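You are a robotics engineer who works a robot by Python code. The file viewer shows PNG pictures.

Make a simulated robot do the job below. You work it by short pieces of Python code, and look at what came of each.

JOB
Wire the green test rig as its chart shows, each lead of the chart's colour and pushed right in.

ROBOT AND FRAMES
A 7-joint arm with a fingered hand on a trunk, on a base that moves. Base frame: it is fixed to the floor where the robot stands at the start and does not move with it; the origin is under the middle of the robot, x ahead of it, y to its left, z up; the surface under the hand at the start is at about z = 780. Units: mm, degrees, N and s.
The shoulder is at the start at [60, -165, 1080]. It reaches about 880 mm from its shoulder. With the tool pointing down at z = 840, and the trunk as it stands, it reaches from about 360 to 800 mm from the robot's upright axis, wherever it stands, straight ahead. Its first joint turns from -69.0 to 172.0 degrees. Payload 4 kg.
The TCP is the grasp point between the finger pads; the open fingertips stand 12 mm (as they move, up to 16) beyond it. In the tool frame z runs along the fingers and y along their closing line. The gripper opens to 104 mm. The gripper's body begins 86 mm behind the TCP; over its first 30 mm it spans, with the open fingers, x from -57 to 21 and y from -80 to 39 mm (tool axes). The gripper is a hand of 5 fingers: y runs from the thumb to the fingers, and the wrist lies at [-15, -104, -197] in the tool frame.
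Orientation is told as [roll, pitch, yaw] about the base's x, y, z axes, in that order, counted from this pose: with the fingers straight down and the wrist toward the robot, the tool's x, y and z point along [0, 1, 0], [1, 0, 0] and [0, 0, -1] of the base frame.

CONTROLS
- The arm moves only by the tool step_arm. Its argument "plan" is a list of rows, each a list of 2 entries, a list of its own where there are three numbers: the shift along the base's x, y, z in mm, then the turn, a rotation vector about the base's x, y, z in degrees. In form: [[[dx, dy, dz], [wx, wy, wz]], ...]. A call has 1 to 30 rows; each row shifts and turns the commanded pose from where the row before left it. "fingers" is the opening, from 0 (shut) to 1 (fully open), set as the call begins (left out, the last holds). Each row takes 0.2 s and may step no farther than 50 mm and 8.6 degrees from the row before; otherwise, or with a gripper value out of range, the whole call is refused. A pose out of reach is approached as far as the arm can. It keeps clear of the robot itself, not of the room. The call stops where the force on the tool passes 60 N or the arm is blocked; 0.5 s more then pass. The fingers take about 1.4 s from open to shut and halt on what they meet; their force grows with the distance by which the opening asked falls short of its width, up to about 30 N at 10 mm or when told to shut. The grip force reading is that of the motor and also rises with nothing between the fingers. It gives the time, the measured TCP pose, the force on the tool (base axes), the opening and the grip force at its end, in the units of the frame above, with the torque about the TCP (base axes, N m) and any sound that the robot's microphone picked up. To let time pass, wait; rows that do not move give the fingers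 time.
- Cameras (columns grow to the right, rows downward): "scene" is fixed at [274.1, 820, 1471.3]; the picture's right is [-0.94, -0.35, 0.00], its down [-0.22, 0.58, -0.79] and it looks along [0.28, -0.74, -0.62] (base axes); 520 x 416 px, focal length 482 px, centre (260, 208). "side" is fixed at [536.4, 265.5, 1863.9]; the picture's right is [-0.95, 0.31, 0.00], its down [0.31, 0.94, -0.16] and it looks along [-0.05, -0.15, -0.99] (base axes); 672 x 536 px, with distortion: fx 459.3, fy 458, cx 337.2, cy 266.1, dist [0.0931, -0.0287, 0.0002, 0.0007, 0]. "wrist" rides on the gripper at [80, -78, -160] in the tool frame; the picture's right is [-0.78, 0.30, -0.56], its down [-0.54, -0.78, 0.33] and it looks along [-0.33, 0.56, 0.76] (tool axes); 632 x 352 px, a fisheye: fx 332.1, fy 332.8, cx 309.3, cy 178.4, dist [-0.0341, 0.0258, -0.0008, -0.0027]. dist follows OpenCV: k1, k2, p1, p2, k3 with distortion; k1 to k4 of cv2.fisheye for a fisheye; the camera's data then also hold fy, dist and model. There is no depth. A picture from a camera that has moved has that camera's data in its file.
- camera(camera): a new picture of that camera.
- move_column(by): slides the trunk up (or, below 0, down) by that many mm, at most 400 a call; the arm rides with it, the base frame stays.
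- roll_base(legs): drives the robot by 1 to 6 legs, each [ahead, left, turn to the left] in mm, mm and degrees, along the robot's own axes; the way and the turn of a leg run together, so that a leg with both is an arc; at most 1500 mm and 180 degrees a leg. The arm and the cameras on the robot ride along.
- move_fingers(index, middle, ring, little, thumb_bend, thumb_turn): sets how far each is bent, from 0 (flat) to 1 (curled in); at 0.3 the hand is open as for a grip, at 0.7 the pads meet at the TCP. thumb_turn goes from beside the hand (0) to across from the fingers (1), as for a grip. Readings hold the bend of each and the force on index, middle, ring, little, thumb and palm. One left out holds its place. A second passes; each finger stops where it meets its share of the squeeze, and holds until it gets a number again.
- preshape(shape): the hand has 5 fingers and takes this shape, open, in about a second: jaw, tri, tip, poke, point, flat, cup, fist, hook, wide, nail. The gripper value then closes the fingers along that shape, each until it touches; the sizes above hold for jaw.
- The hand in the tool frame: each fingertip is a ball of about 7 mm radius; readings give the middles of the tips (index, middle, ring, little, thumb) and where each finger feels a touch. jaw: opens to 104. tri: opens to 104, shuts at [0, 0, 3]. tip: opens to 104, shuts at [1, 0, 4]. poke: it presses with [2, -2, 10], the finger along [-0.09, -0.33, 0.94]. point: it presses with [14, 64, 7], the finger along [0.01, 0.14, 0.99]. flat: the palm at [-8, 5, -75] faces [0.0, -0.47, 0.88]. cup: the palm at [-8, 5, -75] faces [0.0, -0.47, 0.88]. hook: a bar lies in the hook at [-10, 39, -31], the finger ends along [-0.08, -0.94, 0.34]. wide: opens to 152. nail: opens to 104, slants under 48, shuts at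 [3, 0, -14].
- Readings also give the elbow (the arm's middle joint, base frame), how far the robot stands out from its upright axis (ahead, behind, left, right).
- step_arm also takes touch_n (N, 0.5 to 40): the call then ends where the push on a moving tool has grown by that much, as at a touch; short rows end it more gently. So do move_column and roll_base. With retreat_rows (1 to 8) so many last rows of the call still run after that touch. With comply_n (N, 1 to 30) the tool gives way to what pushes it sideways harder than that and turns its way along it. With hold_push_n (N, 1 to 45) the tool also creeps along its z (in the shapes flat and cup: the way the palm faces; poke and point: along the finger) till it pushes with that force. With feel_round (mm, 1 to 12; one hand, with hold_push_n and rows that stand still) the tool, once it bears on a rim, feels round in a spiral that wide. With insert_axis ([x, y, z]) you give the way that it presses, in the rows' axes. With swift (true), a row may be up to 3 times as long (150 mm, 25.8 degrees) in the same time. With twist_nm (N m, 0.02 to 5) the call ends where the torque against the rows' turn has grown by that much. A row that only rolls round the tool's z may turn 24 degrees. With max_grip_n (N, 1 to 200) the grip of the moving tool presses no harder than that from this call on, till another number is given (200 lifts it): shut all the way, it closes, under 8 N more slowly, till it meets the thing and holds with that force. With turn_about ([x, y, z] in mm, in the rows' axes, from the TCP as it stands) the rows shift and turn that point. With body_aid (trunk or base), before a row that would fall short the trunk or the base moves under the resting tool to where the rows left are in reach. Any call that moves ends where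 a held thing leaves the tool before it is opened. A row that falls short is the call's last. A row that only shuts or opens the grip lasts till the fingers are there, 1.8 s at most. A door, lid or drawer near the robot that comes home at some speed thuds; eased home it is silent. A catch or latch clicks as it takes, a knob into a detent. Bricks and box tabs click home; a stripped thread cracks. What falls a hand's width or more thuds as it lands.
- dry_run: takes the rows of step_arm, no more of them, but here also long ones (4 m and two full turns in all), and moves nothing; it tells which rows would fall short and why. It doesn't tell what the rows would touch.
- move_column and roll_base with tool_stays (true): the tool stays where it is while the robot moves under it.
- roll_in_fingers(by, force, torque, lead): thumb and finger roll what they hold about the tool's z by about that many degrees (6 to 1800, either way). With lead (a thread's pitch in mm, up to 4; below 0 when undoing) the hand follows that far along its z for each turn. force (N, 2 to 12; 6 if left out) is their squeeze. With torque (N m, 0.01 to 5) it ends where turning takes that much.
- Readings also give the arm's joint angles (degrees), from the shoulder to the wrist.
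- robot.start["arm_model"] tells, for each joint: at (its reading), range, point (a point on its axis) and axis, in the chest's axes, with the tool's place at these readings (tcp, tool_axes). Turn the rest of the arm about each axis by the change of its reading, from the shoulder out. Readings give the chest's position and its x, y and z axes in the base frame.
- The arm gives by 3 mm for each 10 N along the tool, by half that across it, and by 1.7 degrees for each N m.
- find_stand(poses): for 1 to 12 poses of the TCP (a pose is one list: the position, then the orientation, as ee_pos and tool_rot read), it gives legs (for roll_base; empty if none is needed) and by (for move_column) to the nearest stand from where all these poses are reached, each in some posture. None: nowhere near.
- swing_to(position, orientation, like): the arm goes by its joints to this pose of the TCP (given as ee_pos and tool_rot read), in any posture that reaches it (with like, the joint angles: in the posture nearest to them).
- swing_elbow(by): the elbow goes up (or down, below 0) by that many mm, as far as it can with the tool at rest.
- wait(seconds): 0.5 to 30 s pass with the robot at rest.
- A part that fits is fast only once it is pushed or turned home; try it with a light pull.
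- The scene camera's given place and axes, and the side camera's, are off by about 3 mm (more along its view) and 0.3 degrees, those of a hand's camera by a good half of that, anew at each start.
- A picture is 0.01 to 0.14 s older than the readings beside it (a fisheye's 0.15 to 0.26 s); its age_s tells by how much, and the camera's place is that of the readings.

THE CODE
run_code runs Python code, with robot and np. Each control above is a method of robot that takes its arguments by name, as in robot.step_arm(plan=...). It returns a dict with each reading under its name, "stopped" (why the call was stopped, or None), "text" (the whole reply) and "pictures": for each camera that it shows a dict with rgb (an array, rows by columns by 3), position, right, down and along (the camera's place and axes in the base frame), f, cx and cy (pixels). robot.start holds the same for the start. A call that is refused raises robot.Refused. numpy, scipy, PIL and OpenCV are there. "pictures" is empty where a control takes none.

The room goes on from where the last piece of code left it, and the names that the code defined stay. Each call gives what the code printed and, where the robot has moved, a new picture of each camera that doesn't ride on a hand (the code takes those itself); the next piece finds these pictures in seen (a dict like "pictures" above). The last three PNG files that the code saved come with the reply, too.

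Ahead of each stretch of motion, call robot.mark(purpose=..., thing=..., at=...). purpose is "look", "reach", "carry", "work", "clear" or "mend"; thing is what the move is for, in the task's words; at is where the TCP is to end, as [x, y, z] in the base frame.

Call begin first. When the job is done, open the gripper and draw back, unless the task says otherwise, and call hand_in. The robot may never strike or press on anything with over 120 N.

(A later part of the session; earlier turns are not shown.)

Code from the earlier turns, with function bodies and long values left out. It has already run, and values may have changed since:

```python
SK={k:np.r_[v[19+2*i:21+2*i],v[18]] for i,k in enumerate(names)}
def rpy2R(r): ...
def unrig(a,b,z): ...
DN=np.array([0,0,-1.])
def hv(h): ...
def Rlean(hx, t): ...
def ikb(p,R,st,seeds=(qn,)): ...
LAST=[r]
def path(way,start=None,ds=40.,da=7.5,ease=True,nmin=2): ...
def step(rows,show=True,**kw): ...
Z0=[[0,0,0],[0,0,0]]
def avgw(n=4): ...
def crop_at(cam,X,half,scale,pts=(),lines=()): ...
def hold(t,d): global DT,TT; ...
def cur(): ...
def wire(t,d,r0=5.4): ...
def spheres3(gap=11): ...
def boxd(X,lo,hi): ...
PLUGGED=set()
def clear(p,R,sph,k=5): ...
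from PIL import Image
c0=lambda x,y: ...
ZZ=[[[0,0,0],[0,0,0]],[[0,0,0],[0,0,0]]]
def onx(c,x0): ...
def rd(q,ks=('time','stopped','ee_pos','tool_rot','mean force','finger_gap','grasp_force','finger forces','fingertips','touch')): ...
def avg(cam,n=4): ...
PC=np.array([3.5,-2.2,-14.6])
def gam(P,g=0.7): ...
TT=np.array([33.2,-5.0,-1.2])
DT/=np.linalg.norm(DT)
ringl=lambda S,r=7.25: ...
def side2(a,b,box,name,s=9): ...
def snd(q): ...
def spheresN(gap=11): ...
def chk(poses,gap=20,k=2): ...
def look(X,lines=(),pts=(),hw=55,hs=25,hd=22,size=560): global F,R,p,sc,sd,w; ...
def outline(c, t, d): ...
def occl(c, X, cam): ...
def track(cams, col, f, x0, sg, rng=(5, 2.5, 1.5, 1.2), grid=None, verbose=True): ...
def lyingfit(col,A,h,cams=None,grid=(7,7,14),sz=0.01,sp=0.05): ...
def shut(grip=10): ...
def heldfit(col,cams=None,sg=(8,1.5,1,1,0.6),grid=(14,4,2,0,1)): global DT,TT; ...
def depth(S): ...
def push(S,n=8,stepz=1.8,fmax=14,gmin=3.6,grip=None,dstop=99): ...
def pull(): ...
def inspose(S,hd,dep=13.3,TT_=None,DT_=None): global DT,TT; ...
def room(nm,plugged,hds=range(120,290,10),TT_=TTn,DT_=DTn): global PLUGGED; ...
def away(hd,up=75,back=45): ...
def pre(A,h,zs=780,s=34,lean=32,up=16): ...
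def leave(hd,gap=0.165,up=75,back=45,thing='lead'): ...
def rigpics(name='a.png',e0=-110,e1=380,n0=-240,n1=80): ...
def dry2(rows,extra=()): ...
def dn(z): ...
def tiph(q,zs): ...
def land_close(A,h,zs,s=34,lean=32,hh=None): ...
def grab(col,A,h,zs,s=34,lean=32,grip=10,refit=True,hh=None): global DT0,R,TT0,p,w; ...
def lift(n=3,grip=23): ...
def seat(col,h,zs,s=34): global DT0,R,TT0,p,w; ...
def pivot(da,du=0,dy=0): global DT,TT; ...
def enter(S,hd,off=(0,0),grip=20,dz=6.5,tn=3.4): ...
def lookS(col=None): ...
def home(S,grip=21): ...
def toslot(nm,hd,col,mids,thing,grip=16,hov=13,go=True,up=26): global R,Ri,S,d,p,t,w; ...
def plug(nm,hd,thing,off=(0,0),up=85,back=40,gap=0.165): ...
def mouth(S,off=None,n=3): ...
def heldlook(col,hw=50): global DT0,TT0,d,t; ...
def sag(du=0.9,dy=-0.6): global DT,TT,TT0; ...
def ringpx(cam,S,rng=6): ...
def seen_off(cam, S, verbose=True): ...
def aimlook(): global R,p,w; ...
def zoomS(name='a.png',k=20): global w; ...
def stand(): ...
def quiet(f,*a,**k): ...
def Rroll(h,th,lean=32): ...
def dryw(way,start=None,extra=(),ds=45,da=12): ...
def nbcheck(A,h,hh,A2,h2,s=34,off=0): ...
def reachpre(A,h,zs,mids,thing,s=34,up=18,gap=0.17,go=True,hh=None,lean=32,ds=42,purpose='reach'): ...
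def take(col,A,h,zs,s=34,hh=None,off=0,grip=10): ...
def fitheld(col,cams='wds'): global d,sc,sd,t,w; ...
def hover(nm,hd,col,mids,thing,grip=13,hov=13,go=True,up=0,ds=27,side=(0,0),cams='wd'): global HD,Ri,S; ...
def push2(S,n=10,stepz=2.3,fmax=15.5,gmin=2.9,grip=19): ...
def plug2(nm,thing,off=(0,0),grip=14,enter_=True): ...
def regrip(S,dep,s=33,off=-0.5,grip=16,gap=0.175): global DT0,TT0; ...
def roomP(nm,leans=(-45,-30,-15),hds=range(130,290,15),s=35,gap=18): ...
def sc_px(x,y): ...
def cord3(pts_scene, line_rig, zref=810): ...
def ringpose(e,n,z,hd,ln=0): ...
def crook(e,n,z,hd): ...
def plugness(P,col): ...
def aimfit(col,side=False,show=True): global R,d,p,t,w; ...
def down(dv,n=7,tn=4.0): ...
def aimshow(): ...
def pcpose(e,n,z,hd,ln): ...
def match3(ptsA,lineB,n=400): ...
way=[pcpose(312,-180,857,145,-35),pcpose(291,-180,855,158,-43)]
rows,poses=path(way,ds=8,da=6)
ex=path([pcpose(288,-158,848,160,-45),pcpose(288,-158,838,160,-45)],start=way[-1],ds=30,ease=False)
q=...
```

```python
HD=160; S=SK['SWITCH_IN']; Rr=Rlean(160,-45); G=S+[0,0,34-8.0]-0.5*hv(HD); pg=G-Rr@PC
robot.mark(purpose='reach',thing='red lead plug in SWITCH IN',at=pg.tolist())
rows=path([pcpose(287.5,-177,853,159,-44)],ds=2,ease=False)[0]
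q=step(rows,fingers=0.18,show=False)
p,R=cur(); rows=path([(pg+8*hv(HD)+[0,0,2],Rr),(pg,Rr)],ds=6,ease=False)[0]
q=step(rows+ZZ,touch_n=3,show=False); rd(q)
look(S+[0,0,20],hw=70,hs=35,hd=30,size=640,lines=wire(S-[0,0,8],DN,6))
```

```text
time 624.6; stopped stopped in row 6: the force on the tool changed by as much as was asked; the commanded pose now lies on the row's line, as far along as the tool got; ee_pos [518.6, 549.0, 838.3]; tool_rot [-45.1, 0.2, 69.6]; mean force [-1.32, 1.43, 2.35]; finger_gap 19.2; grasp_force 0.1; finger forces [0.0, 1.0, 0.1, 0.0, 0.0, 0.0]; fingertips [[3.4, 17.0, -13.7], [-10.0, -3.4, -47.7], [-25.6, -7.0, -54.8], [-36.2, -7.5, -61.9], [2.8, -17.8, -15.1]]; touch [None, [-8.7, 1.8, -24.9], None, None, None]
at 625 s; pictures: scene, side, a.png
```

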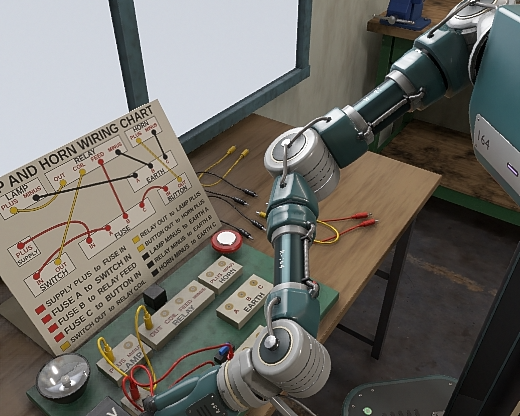

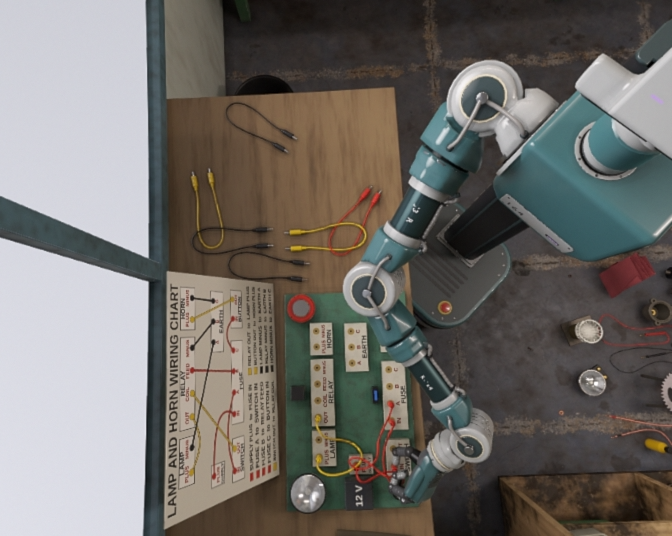

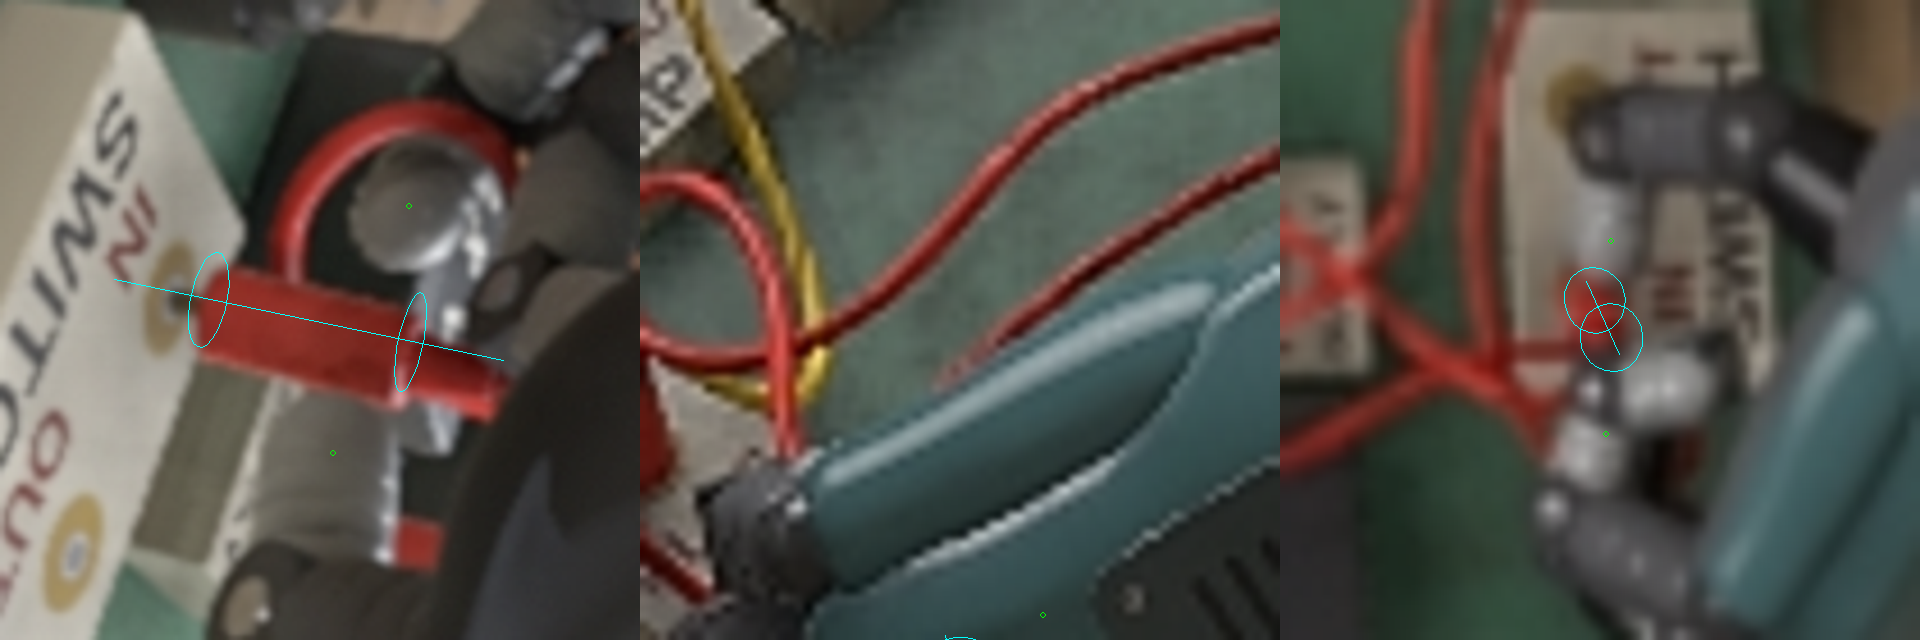

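```python
p,R=cur(); X=p+R@PC-S; print('PC-S near %.1f index side %.1f up %.1f'%(X@hv(HD),X@hv(HD-90),X[2]))
Rr=Rlean(163,-53); G=S+[0,0,35-8.0]-0.5*hv(HD); pg=G-Rr@PC
rows=path([(pg,Rr)],ds=2,da=3,ease=False)[0]
if dry2(rows,dn(12)):
    q=step(rows+ZZ,show=False); rd(q,('mean force','finger forces','touch'))
    if np.linalg.norm(q['mean force'])<2.5:
        q=step([Z0]*3,fingers=0.0,max_grip_n=16,show=False); rd(q,('ee_pos','mean force','finger_gap','grasp_force','finger forces','fingertips','touch'))
        HD=163; hold(S-[0,0,8.0],DN); print('offset',(TT-PC)@np.cross(DT,[0,1,0]),'s',(TT-PC)@DT)
    look(S+[0,0,20],hw=70,hs=35,hd=30,size=640,lines=wire(S-[0,0,8],DN,6))
```

```text
PC-S near 0.5 index side -0.5 up 26.2
mean force [-0.55, 0.59, 0.23]; finger forces [0.0, 0.0, 0.0, 0.0, 0.1, 0.1]; touch None
ee_pos [520.3, 550.7, 842.7]; mean force [-0.15, 0.33, 0.27]; finger_gap 4.3; grasp_force 15.9; finger forces [16.5, 0.0, 0.0, 0.0, 16.5, 0.0]; fingertips [[4.5, 6.8, -13.4], [-9.2, -2.9, -56.4], [-25.2, -6.6, -62.9], [-36.0, -7.5, -69.0], [2.1, -13.2, -14.6]]; touch [[3.9, 3.9, -13.1], None, None, None, [2.2, -7.6, -14.9]]
offset -0.9643459907159853 s 35.690382302893795
at 629 s; pictures: scene, side, a.png
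```

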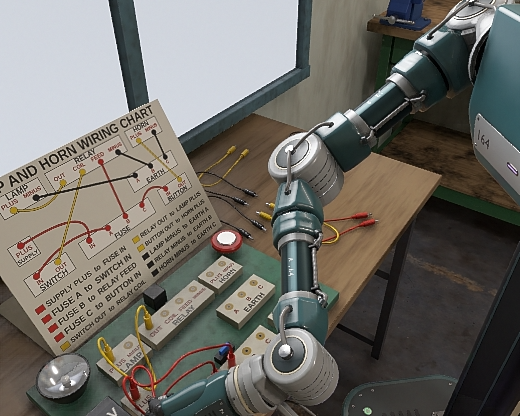

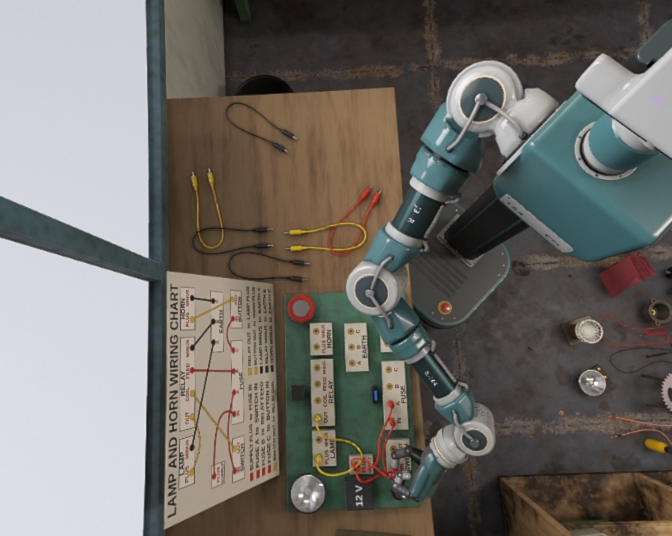

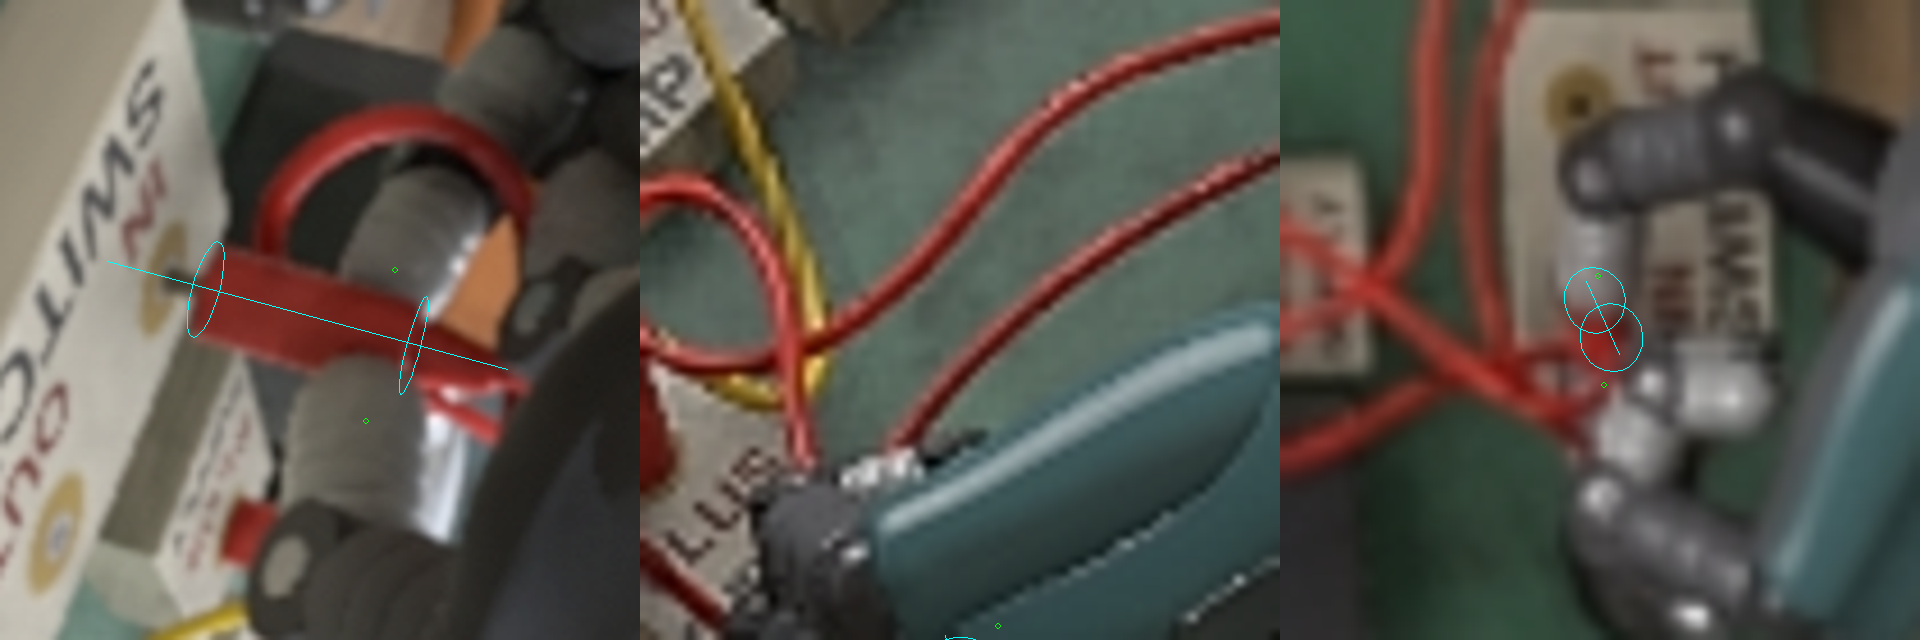

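```python
def bottom(S,n=5,fmax=15.0,grip=19,stepz=2.0):
    q=LAST[0]; f=np.array(q.get('mean force') or [0,0,0],float)
    for i in range(n):
        c=np.clip(np.sign(f[:2])*np.maximum(np.abs(f[:2])-0.6,0)*0.3,-0.6,0.6)
        q=step([[[c[0],c[1],-stepz],[0,0,0]]]+ZZ,show=False,max_grip_n=grip); f=np.array(q['mean force'])
        dp=S[2]-(np.array(q['ee_pos'])+rpy2R(q['tool_rot'])@TT)[2]
        print('  on: depth %.1f'%dp,q['mean force'],q['finger_gap'],snd(q))
        if f[2]>fmax or q['finger_gap']<2.5 or q['stopped']: break
    return q
robot.mark(purpose='work',thing='red lead plug in SWITCH IN',at=(cur()[0]-[0,0,5.6]).tolist())
r_=push2(S); print(r_)
if r_=='snap': bottom(S)
look(S+[0,0,14],hw=60,hs=35,hd=30,size=640,lines=wire(S-[0,0,13.6],DN,6))
```

```text
depth 8.5 [-0.25, 0.51, 4.15] 3.6 19.8 19.6 []
  depth 9.2 [-0.56, 0.48, 7.72] 3.6 20.4 20.4 []
  depth 8.3 [0.12, 0.67, 9.67] 3.9 20.8 20.5 []
  depth 10.7 [-0.08, -0.12, 12.47] 4.2 20.6 22.0 []
  depth 12.4 [-0.88, -1.3, 15.52] 4.3 21.0 23.7 []
force
at 632 s; pictures: scene, side, a.png
```

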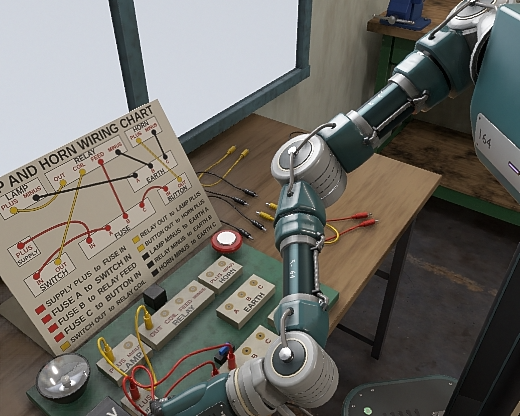

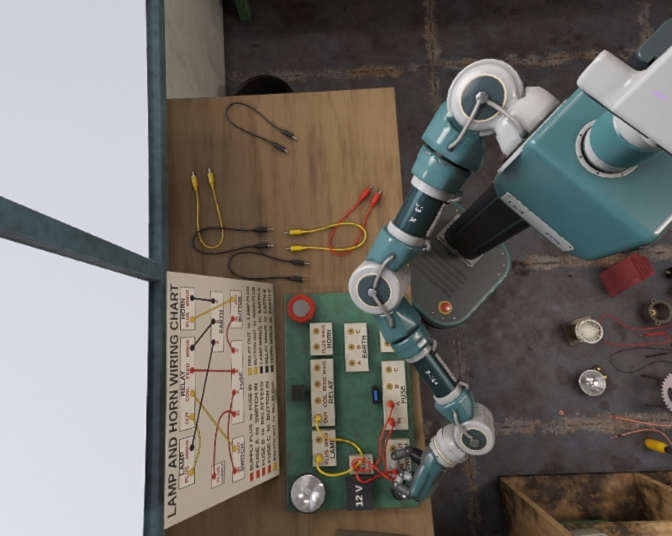

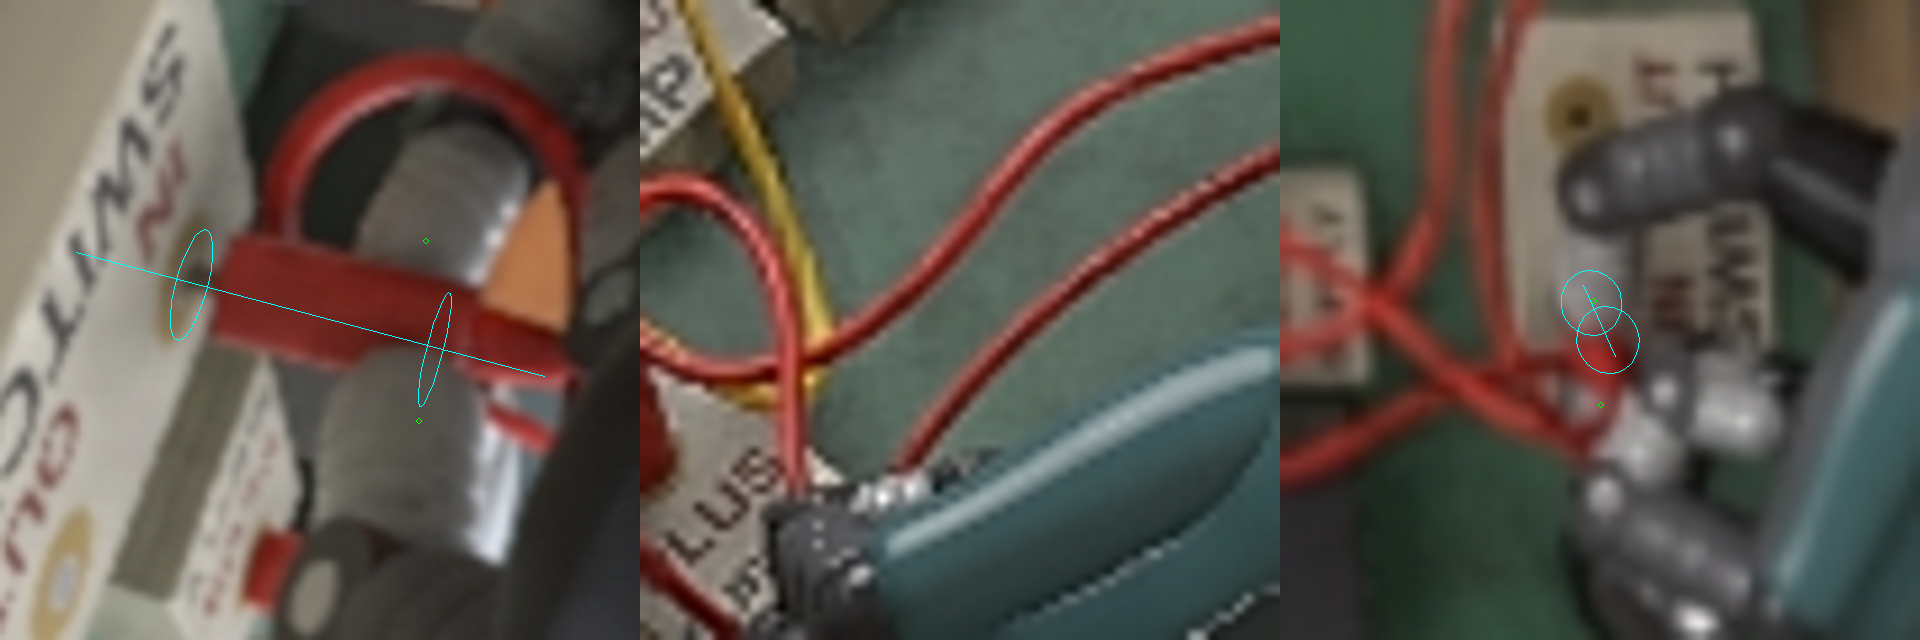

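```python
r_=push2(S,n=3,stepz=1.8,fmax=20,grip=21); print(r_)
if r_=='snap': bottom(S,fmax=17,grip=21)
look(S+[0,0,14],hw=60,hs=35,hd=30,size=640,lines=wire(S-[0,0,13.6],DN,6))
```

```text
depth 16.8 [-0.33, 0.08, 13.34] 4.1 23.0 23.7 [('heard', 'snap')]
snap
  on: depth 17.0 [0.26, 0.25, 13.83] 4.1 []
  on: depth 17.2 [0.57, -0.05, 17.86] 4.4 []
at 635 s; pictures: scene, side, a.png
```

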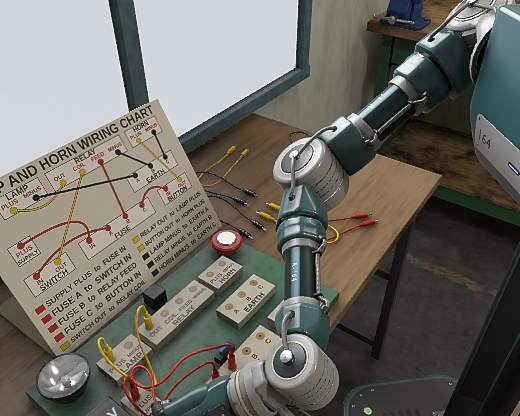

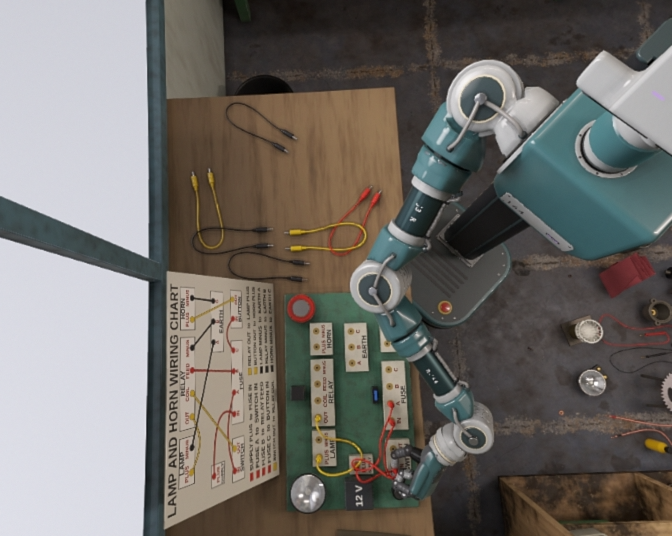

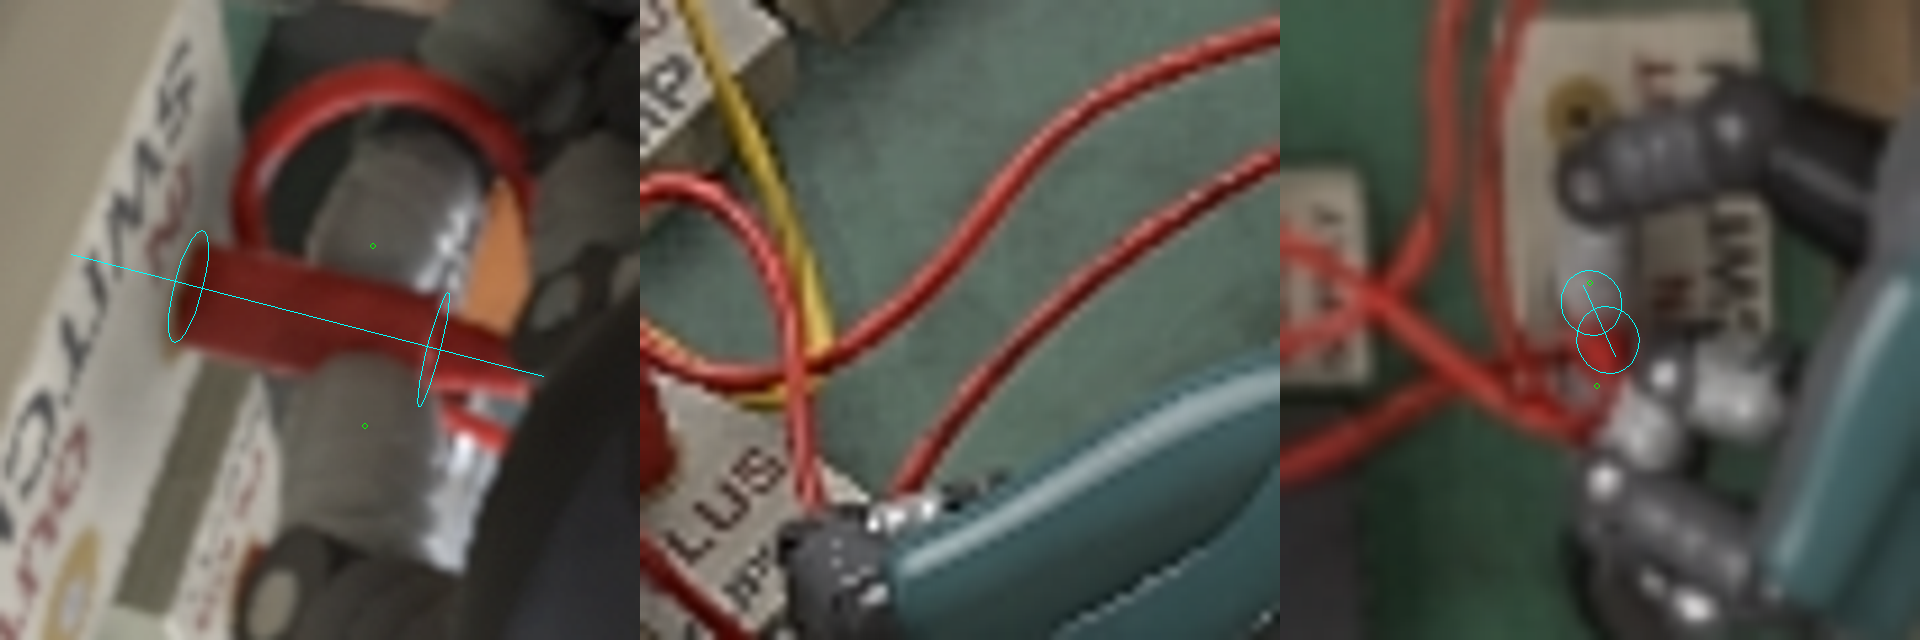

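```python
def pull2():
    q=LAST[0]; f=(q.get('mean force') or q['wrist_force'])[2]; n=max(2,int(round((f+2.0)/1.75/2.4)))
    q=step([[[0,0,(f+2.0)/1.75/n],[0,0,0]]]*n+ZZ,show=False)
    for i in range(5):
        if q['mean force'][2]<-2.0: break
        q=step([[[0,0,min(3.0,(q['mean force'][2]+3.2)/1.6)],[0,0,0]]]+ZZ,show=False)
    print('pull',q['mean force'],q['finger_gap'],'depth %.1f'%depth(S),snd(q)); return q
q=pull2(); PLUGGED.add('SWITCH_IN')
wy=[pcpose(289,-172,847,163,-53),pcpose(300,-184,856,165,-53)]
robot.mark(purpose='clear',thing='red lead plug in SWITCH IN',at=wy[-1][0].tolist())
q=step([[[0,0,-1.0],[0,0,0]]],fingers=0.2,show=False)
q=step(path(wy[:1],ds=6,ease=False)[0],show=False)
q=step(path(wy[1:],ds=5,ease=False)[0]+ZZ,fingers=0.6,show=False); rd(q)
look(S+[0,0,18],hw=80,hs=35,hd=34,size=640,lines=wire(S-[0,0,13.6],DN,6))
```

```text
pull [-1.15, 0.79, -2.98] 2.9 depth 13.0 []
time 642.5; stopped None; ee_pos [498.2, 568.7, 850.1]; tool_rot [-53.1, 0.5, 74.7]; mean force [0.03, -0.05, 0.32]; finger_gap 61.9; grasp_force 0.1; finger forces [0.1, 0.1, 0.0, 0.0, 0.0, 0.1]; fingertips [[0.2, 38.6, -3.3], [-9.3, -2.7, -46.9], [-25.1, -6.7, -56.0], [-35.6, -8.5, -62.2], [0.2, -39.0, -4.1]]; touch None
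at 643 s; pictures: scene, side, a.png
```

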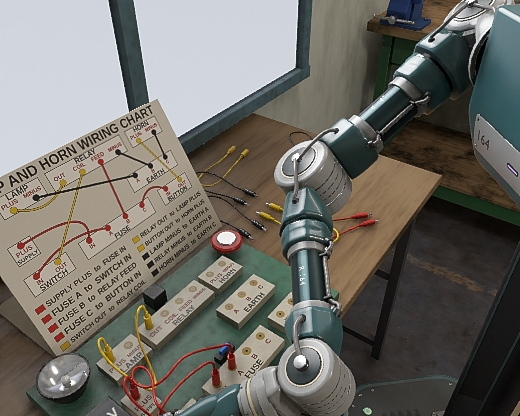

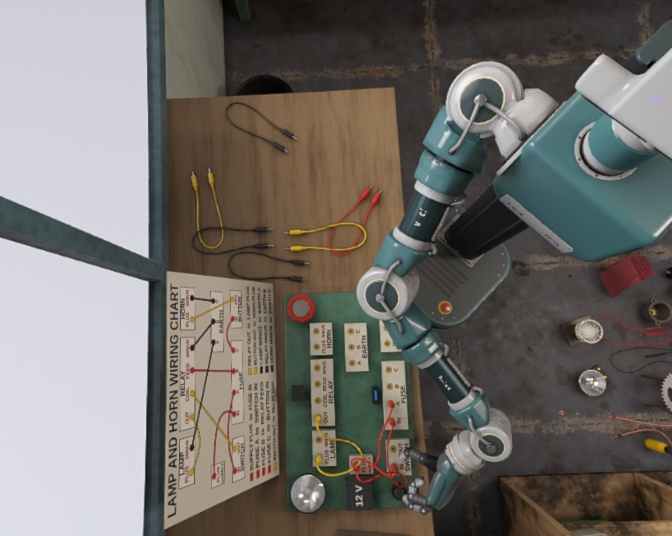

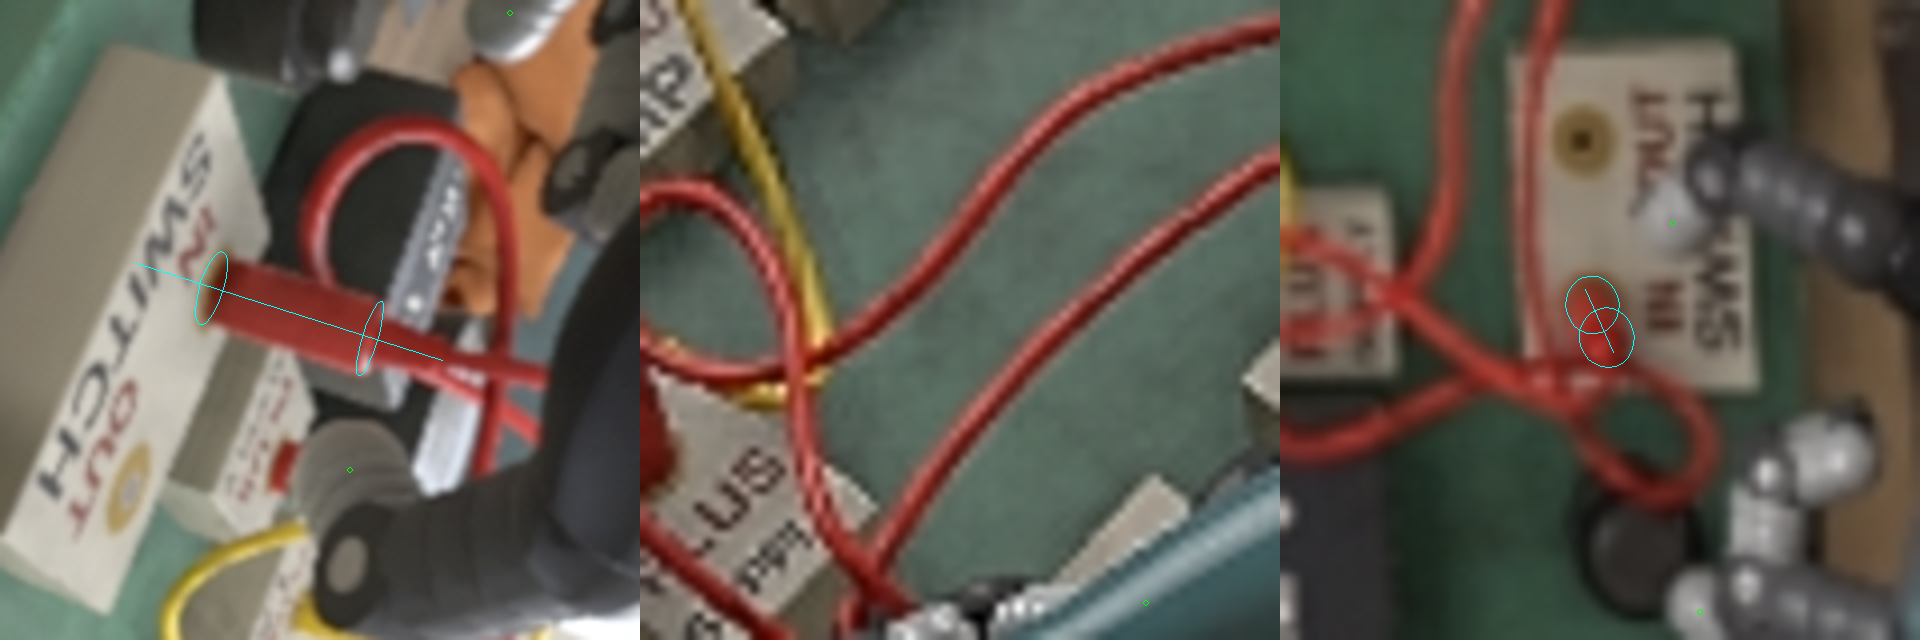

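```python
def feet(names,cams,size=400,hf=(18,10,10),name='a.png'):
    I=Image.new('RGB',(size*len(names),size*len(cams)))
    for j,cam in enumerate(cams):
        for i,nm in enumerate(names):
            try:
                im,box=crop_at(cam,SK[nm]+[0,0,10],hf[j],size/(2*hf[j]),[],wire(SK[nm]-[0,0,13.4],DN,6)[1:]); I.paste(im,(i*size,j*size))
            except Exception as e: print(nm,e)
    I.save(name)
w=avgw(6); sc=avg('scene',6)
feet(['FUSE_A','FUSE_IN','SUPPLY_PLUS','LAMP_PLUS','RELAY_OUT'],[gam(w,0.8),sc],size=380,hf=(26,17))
st=stand(); qn0=np.array(LAST[0]['joint angles'])
roomP('FUSE_IN',leans=(-55,-45),hds=range(115,260,15))
for hd in (120,130,140):
    for ln in (-40,-50):
        pp,Rr=pcpose(196,-158,843,hd,ln); q_,m=ikb(pp,Rr,st,[qn0]); print(hd,ln,'%.0f'%m,np.round(q_))
for nm in ('SUPPLY_PLUS','LAMP_PLUS','RELAY_OUT'): roomP(nm,leans=(-55,-45),hds=range(115,290,15))
rigpics('b.png')
```

```text
FUSE_IN -55 115:14 130:11 145:2 160:-7 175:-12 190:-7 205:-1 220:5 235:9 250:7
FUSE_IN -45 115:14 130:10 145:1 160:-8 175:-11 190:-7 205:1 220:8 235:14 250:14
120 -40 7 [  43.  -11.  -72.   69.  -14. -108.   44.]
120 -50 6 [  42.  -17.  -71.   61.  -23. -109.   38.]
130 -40 12 [  42.   -7.  -73.   77.  -15. -103.   38.]
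130 -50 11 [  38.  -12.  -70.   70.  -27. -104.   30.]
140 -40 17 [ 41.  -3. -75.  83. -13. -98.  33.]
140 -50 16 [ 37.  -7. -72.  78. -27. -99.  25.]
SUPPLY_PLUS -55 115:1 130:1 145:1 160:1 175:1 190:1 205:1 220:4 235:10 250:14 265:7 280:7
SUPPLY_PLUS -45 115:1 130:1 145:1 160:1 175:1 190:1 205:1 220:4 235:10 250:14 265:12 280:7
LAMP_PLUS -55 115:-5 130:-8 145:-8 160:-8 175:-14 190:-4 205:3 220:8 235:12 250:12 265:-4 280:-32
LAMP_PLUS -45 115:-4 130:-8 145:-8 160:-8 175:-8 190:-5 205:2 220:8 235:12 250:14 265:12 280:-14
RELAY_OUT -55 115:6 130:8 145:5 160:14 175:14 190:11 205:6 220:9 235:10 250:14 265:-4 280:-32
RELAY_OUT -45 115:14 130:14 145:14 160:14 175:14 190:11 205:7 220:10 235:14 250:14 265:12 280:-14
at 643 s; pictures: a.png, b.png
```

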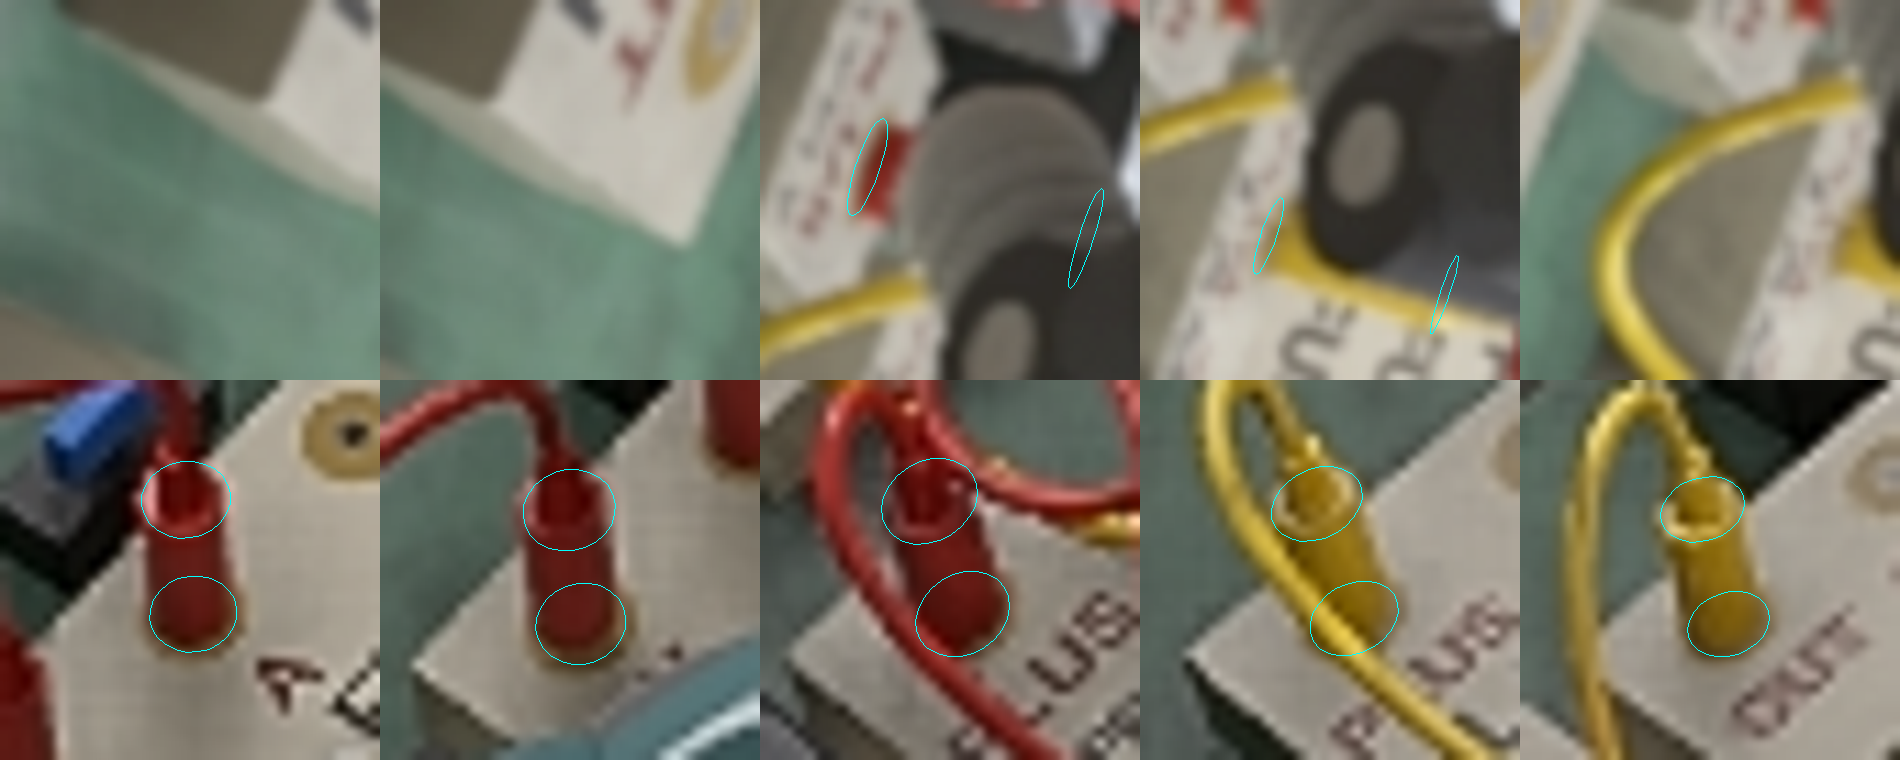

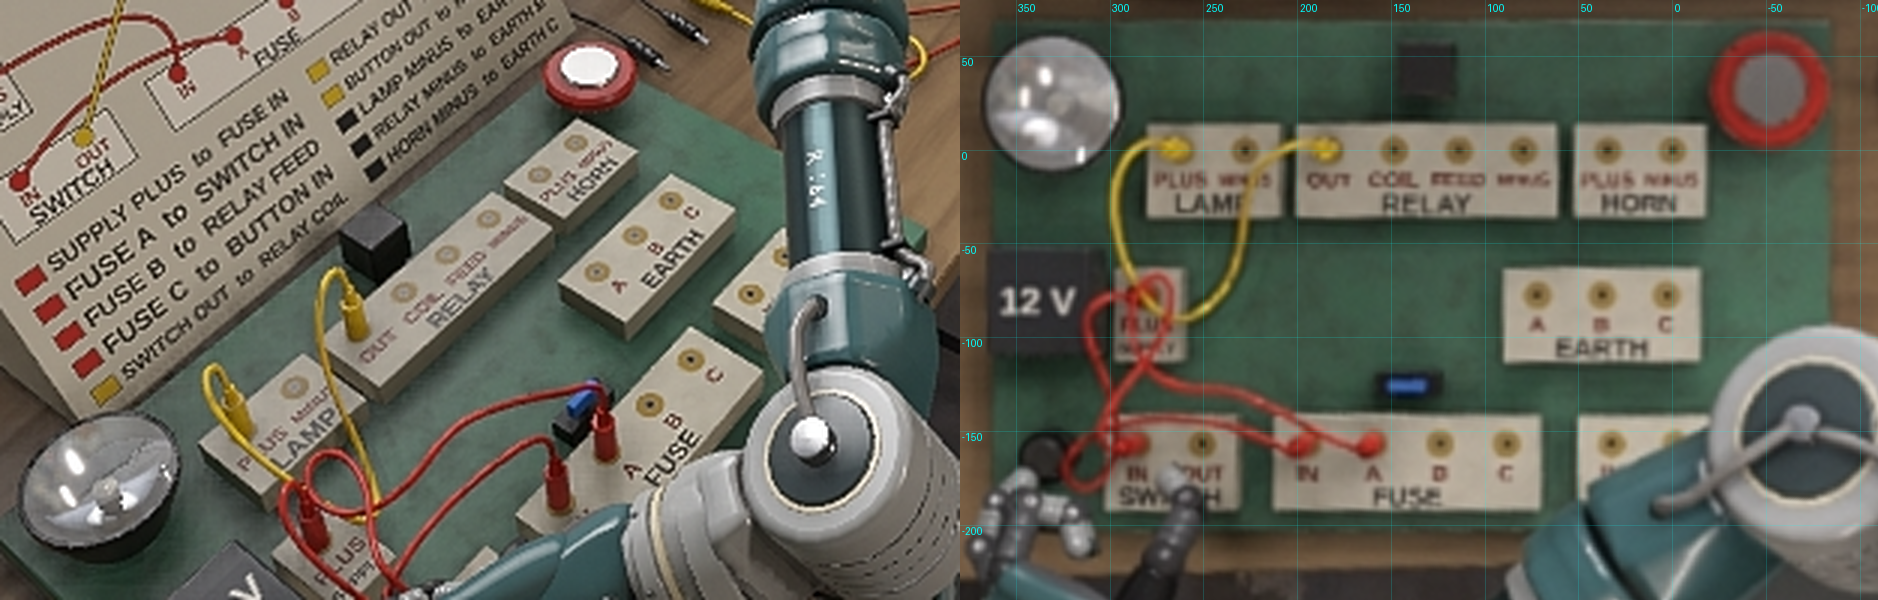

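```python
def toplug(nm,hd,ln,mids,dep=11.0,s=35,gap=0.185,app=26,up=4,go=True,ds=22,thing=None):
    global S,HD
    S=SK[nm]; HD=hd; Rr=Rlean(hd,ln); G=S+[0,0,s-dep]-0.5*hv(hd); pg=G-Rr@PC; PLUGGED.discard(nm)
    r1,po1=path(mids+[(pg+app*hv(hd)+[0,0,up],Rr)],ds=ds,da=7.2); r2,po2=path([(pg,Rr)],start=po1[-1],ds=7,ease=False)
    chk(po1[1:]+po2,gap*104,3); PLUGGED.add(nm); print(len(r1),'rows')
    if not dry2(r1+r2,dn(12)) or not go: return False
    robot.mark(purpose='reach',thing=thing or 'plug in '+nm.replace('_',' '),at=pg.tolist())
    q=step(r1,fingers=gap,show=False); wv=avgw(4)
    q=step(r2+ZZ,touch_n=3,show=False); rd(q,('stopped','mean force','finger forces','touch'))
    p,R=cur(); X=p+R@PC-S; print('PC-S near %.1f index side %.1f up %.1f'%(X@hv(HD),X@hv(HD-90),X[2]))
    look(S+[0,0,16],hw=66,hs=30,hd=28,size=640,lines=wire(S-[0,0,13.4],DN,6)); return wv
wv=toplug('FUSE_IN',130,-50,[pcpose(280,-200,858,155,-52),pcpose(240,-200,852,138,-50)])
feet(['FUSE_A','FUSE_IN','SUPPLY_PLUS','LAMP_PLUS','RELAY_OUT'],[gam(wv,0.8),gam(w,0.8)],size=380,hf=(26,26),name='b.png')
```

```text
least clearance [((10.4, 'ttip', 'FUSE_A'), 10), ((15.7, 'iPIP', 'SWITCH_IN'), 4), ((15.9, 'ttip', 'FUSE_A'), 9), ((18.8, 'ttip', 'FUSE'), 8)]
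6 rows
stopped None; mean force [-0.59, 0.43, 0.49]; finger forces [0.0, 0.5, 0.0, 0.0, 0.1, 0.0]; touch [None, [-9.2, 1.5, -23.6], None, None, None]
PC-S near 0.9 index side 0.0 up 23.8
at 646 s; pictures: scene, side, a.png, b.png
```

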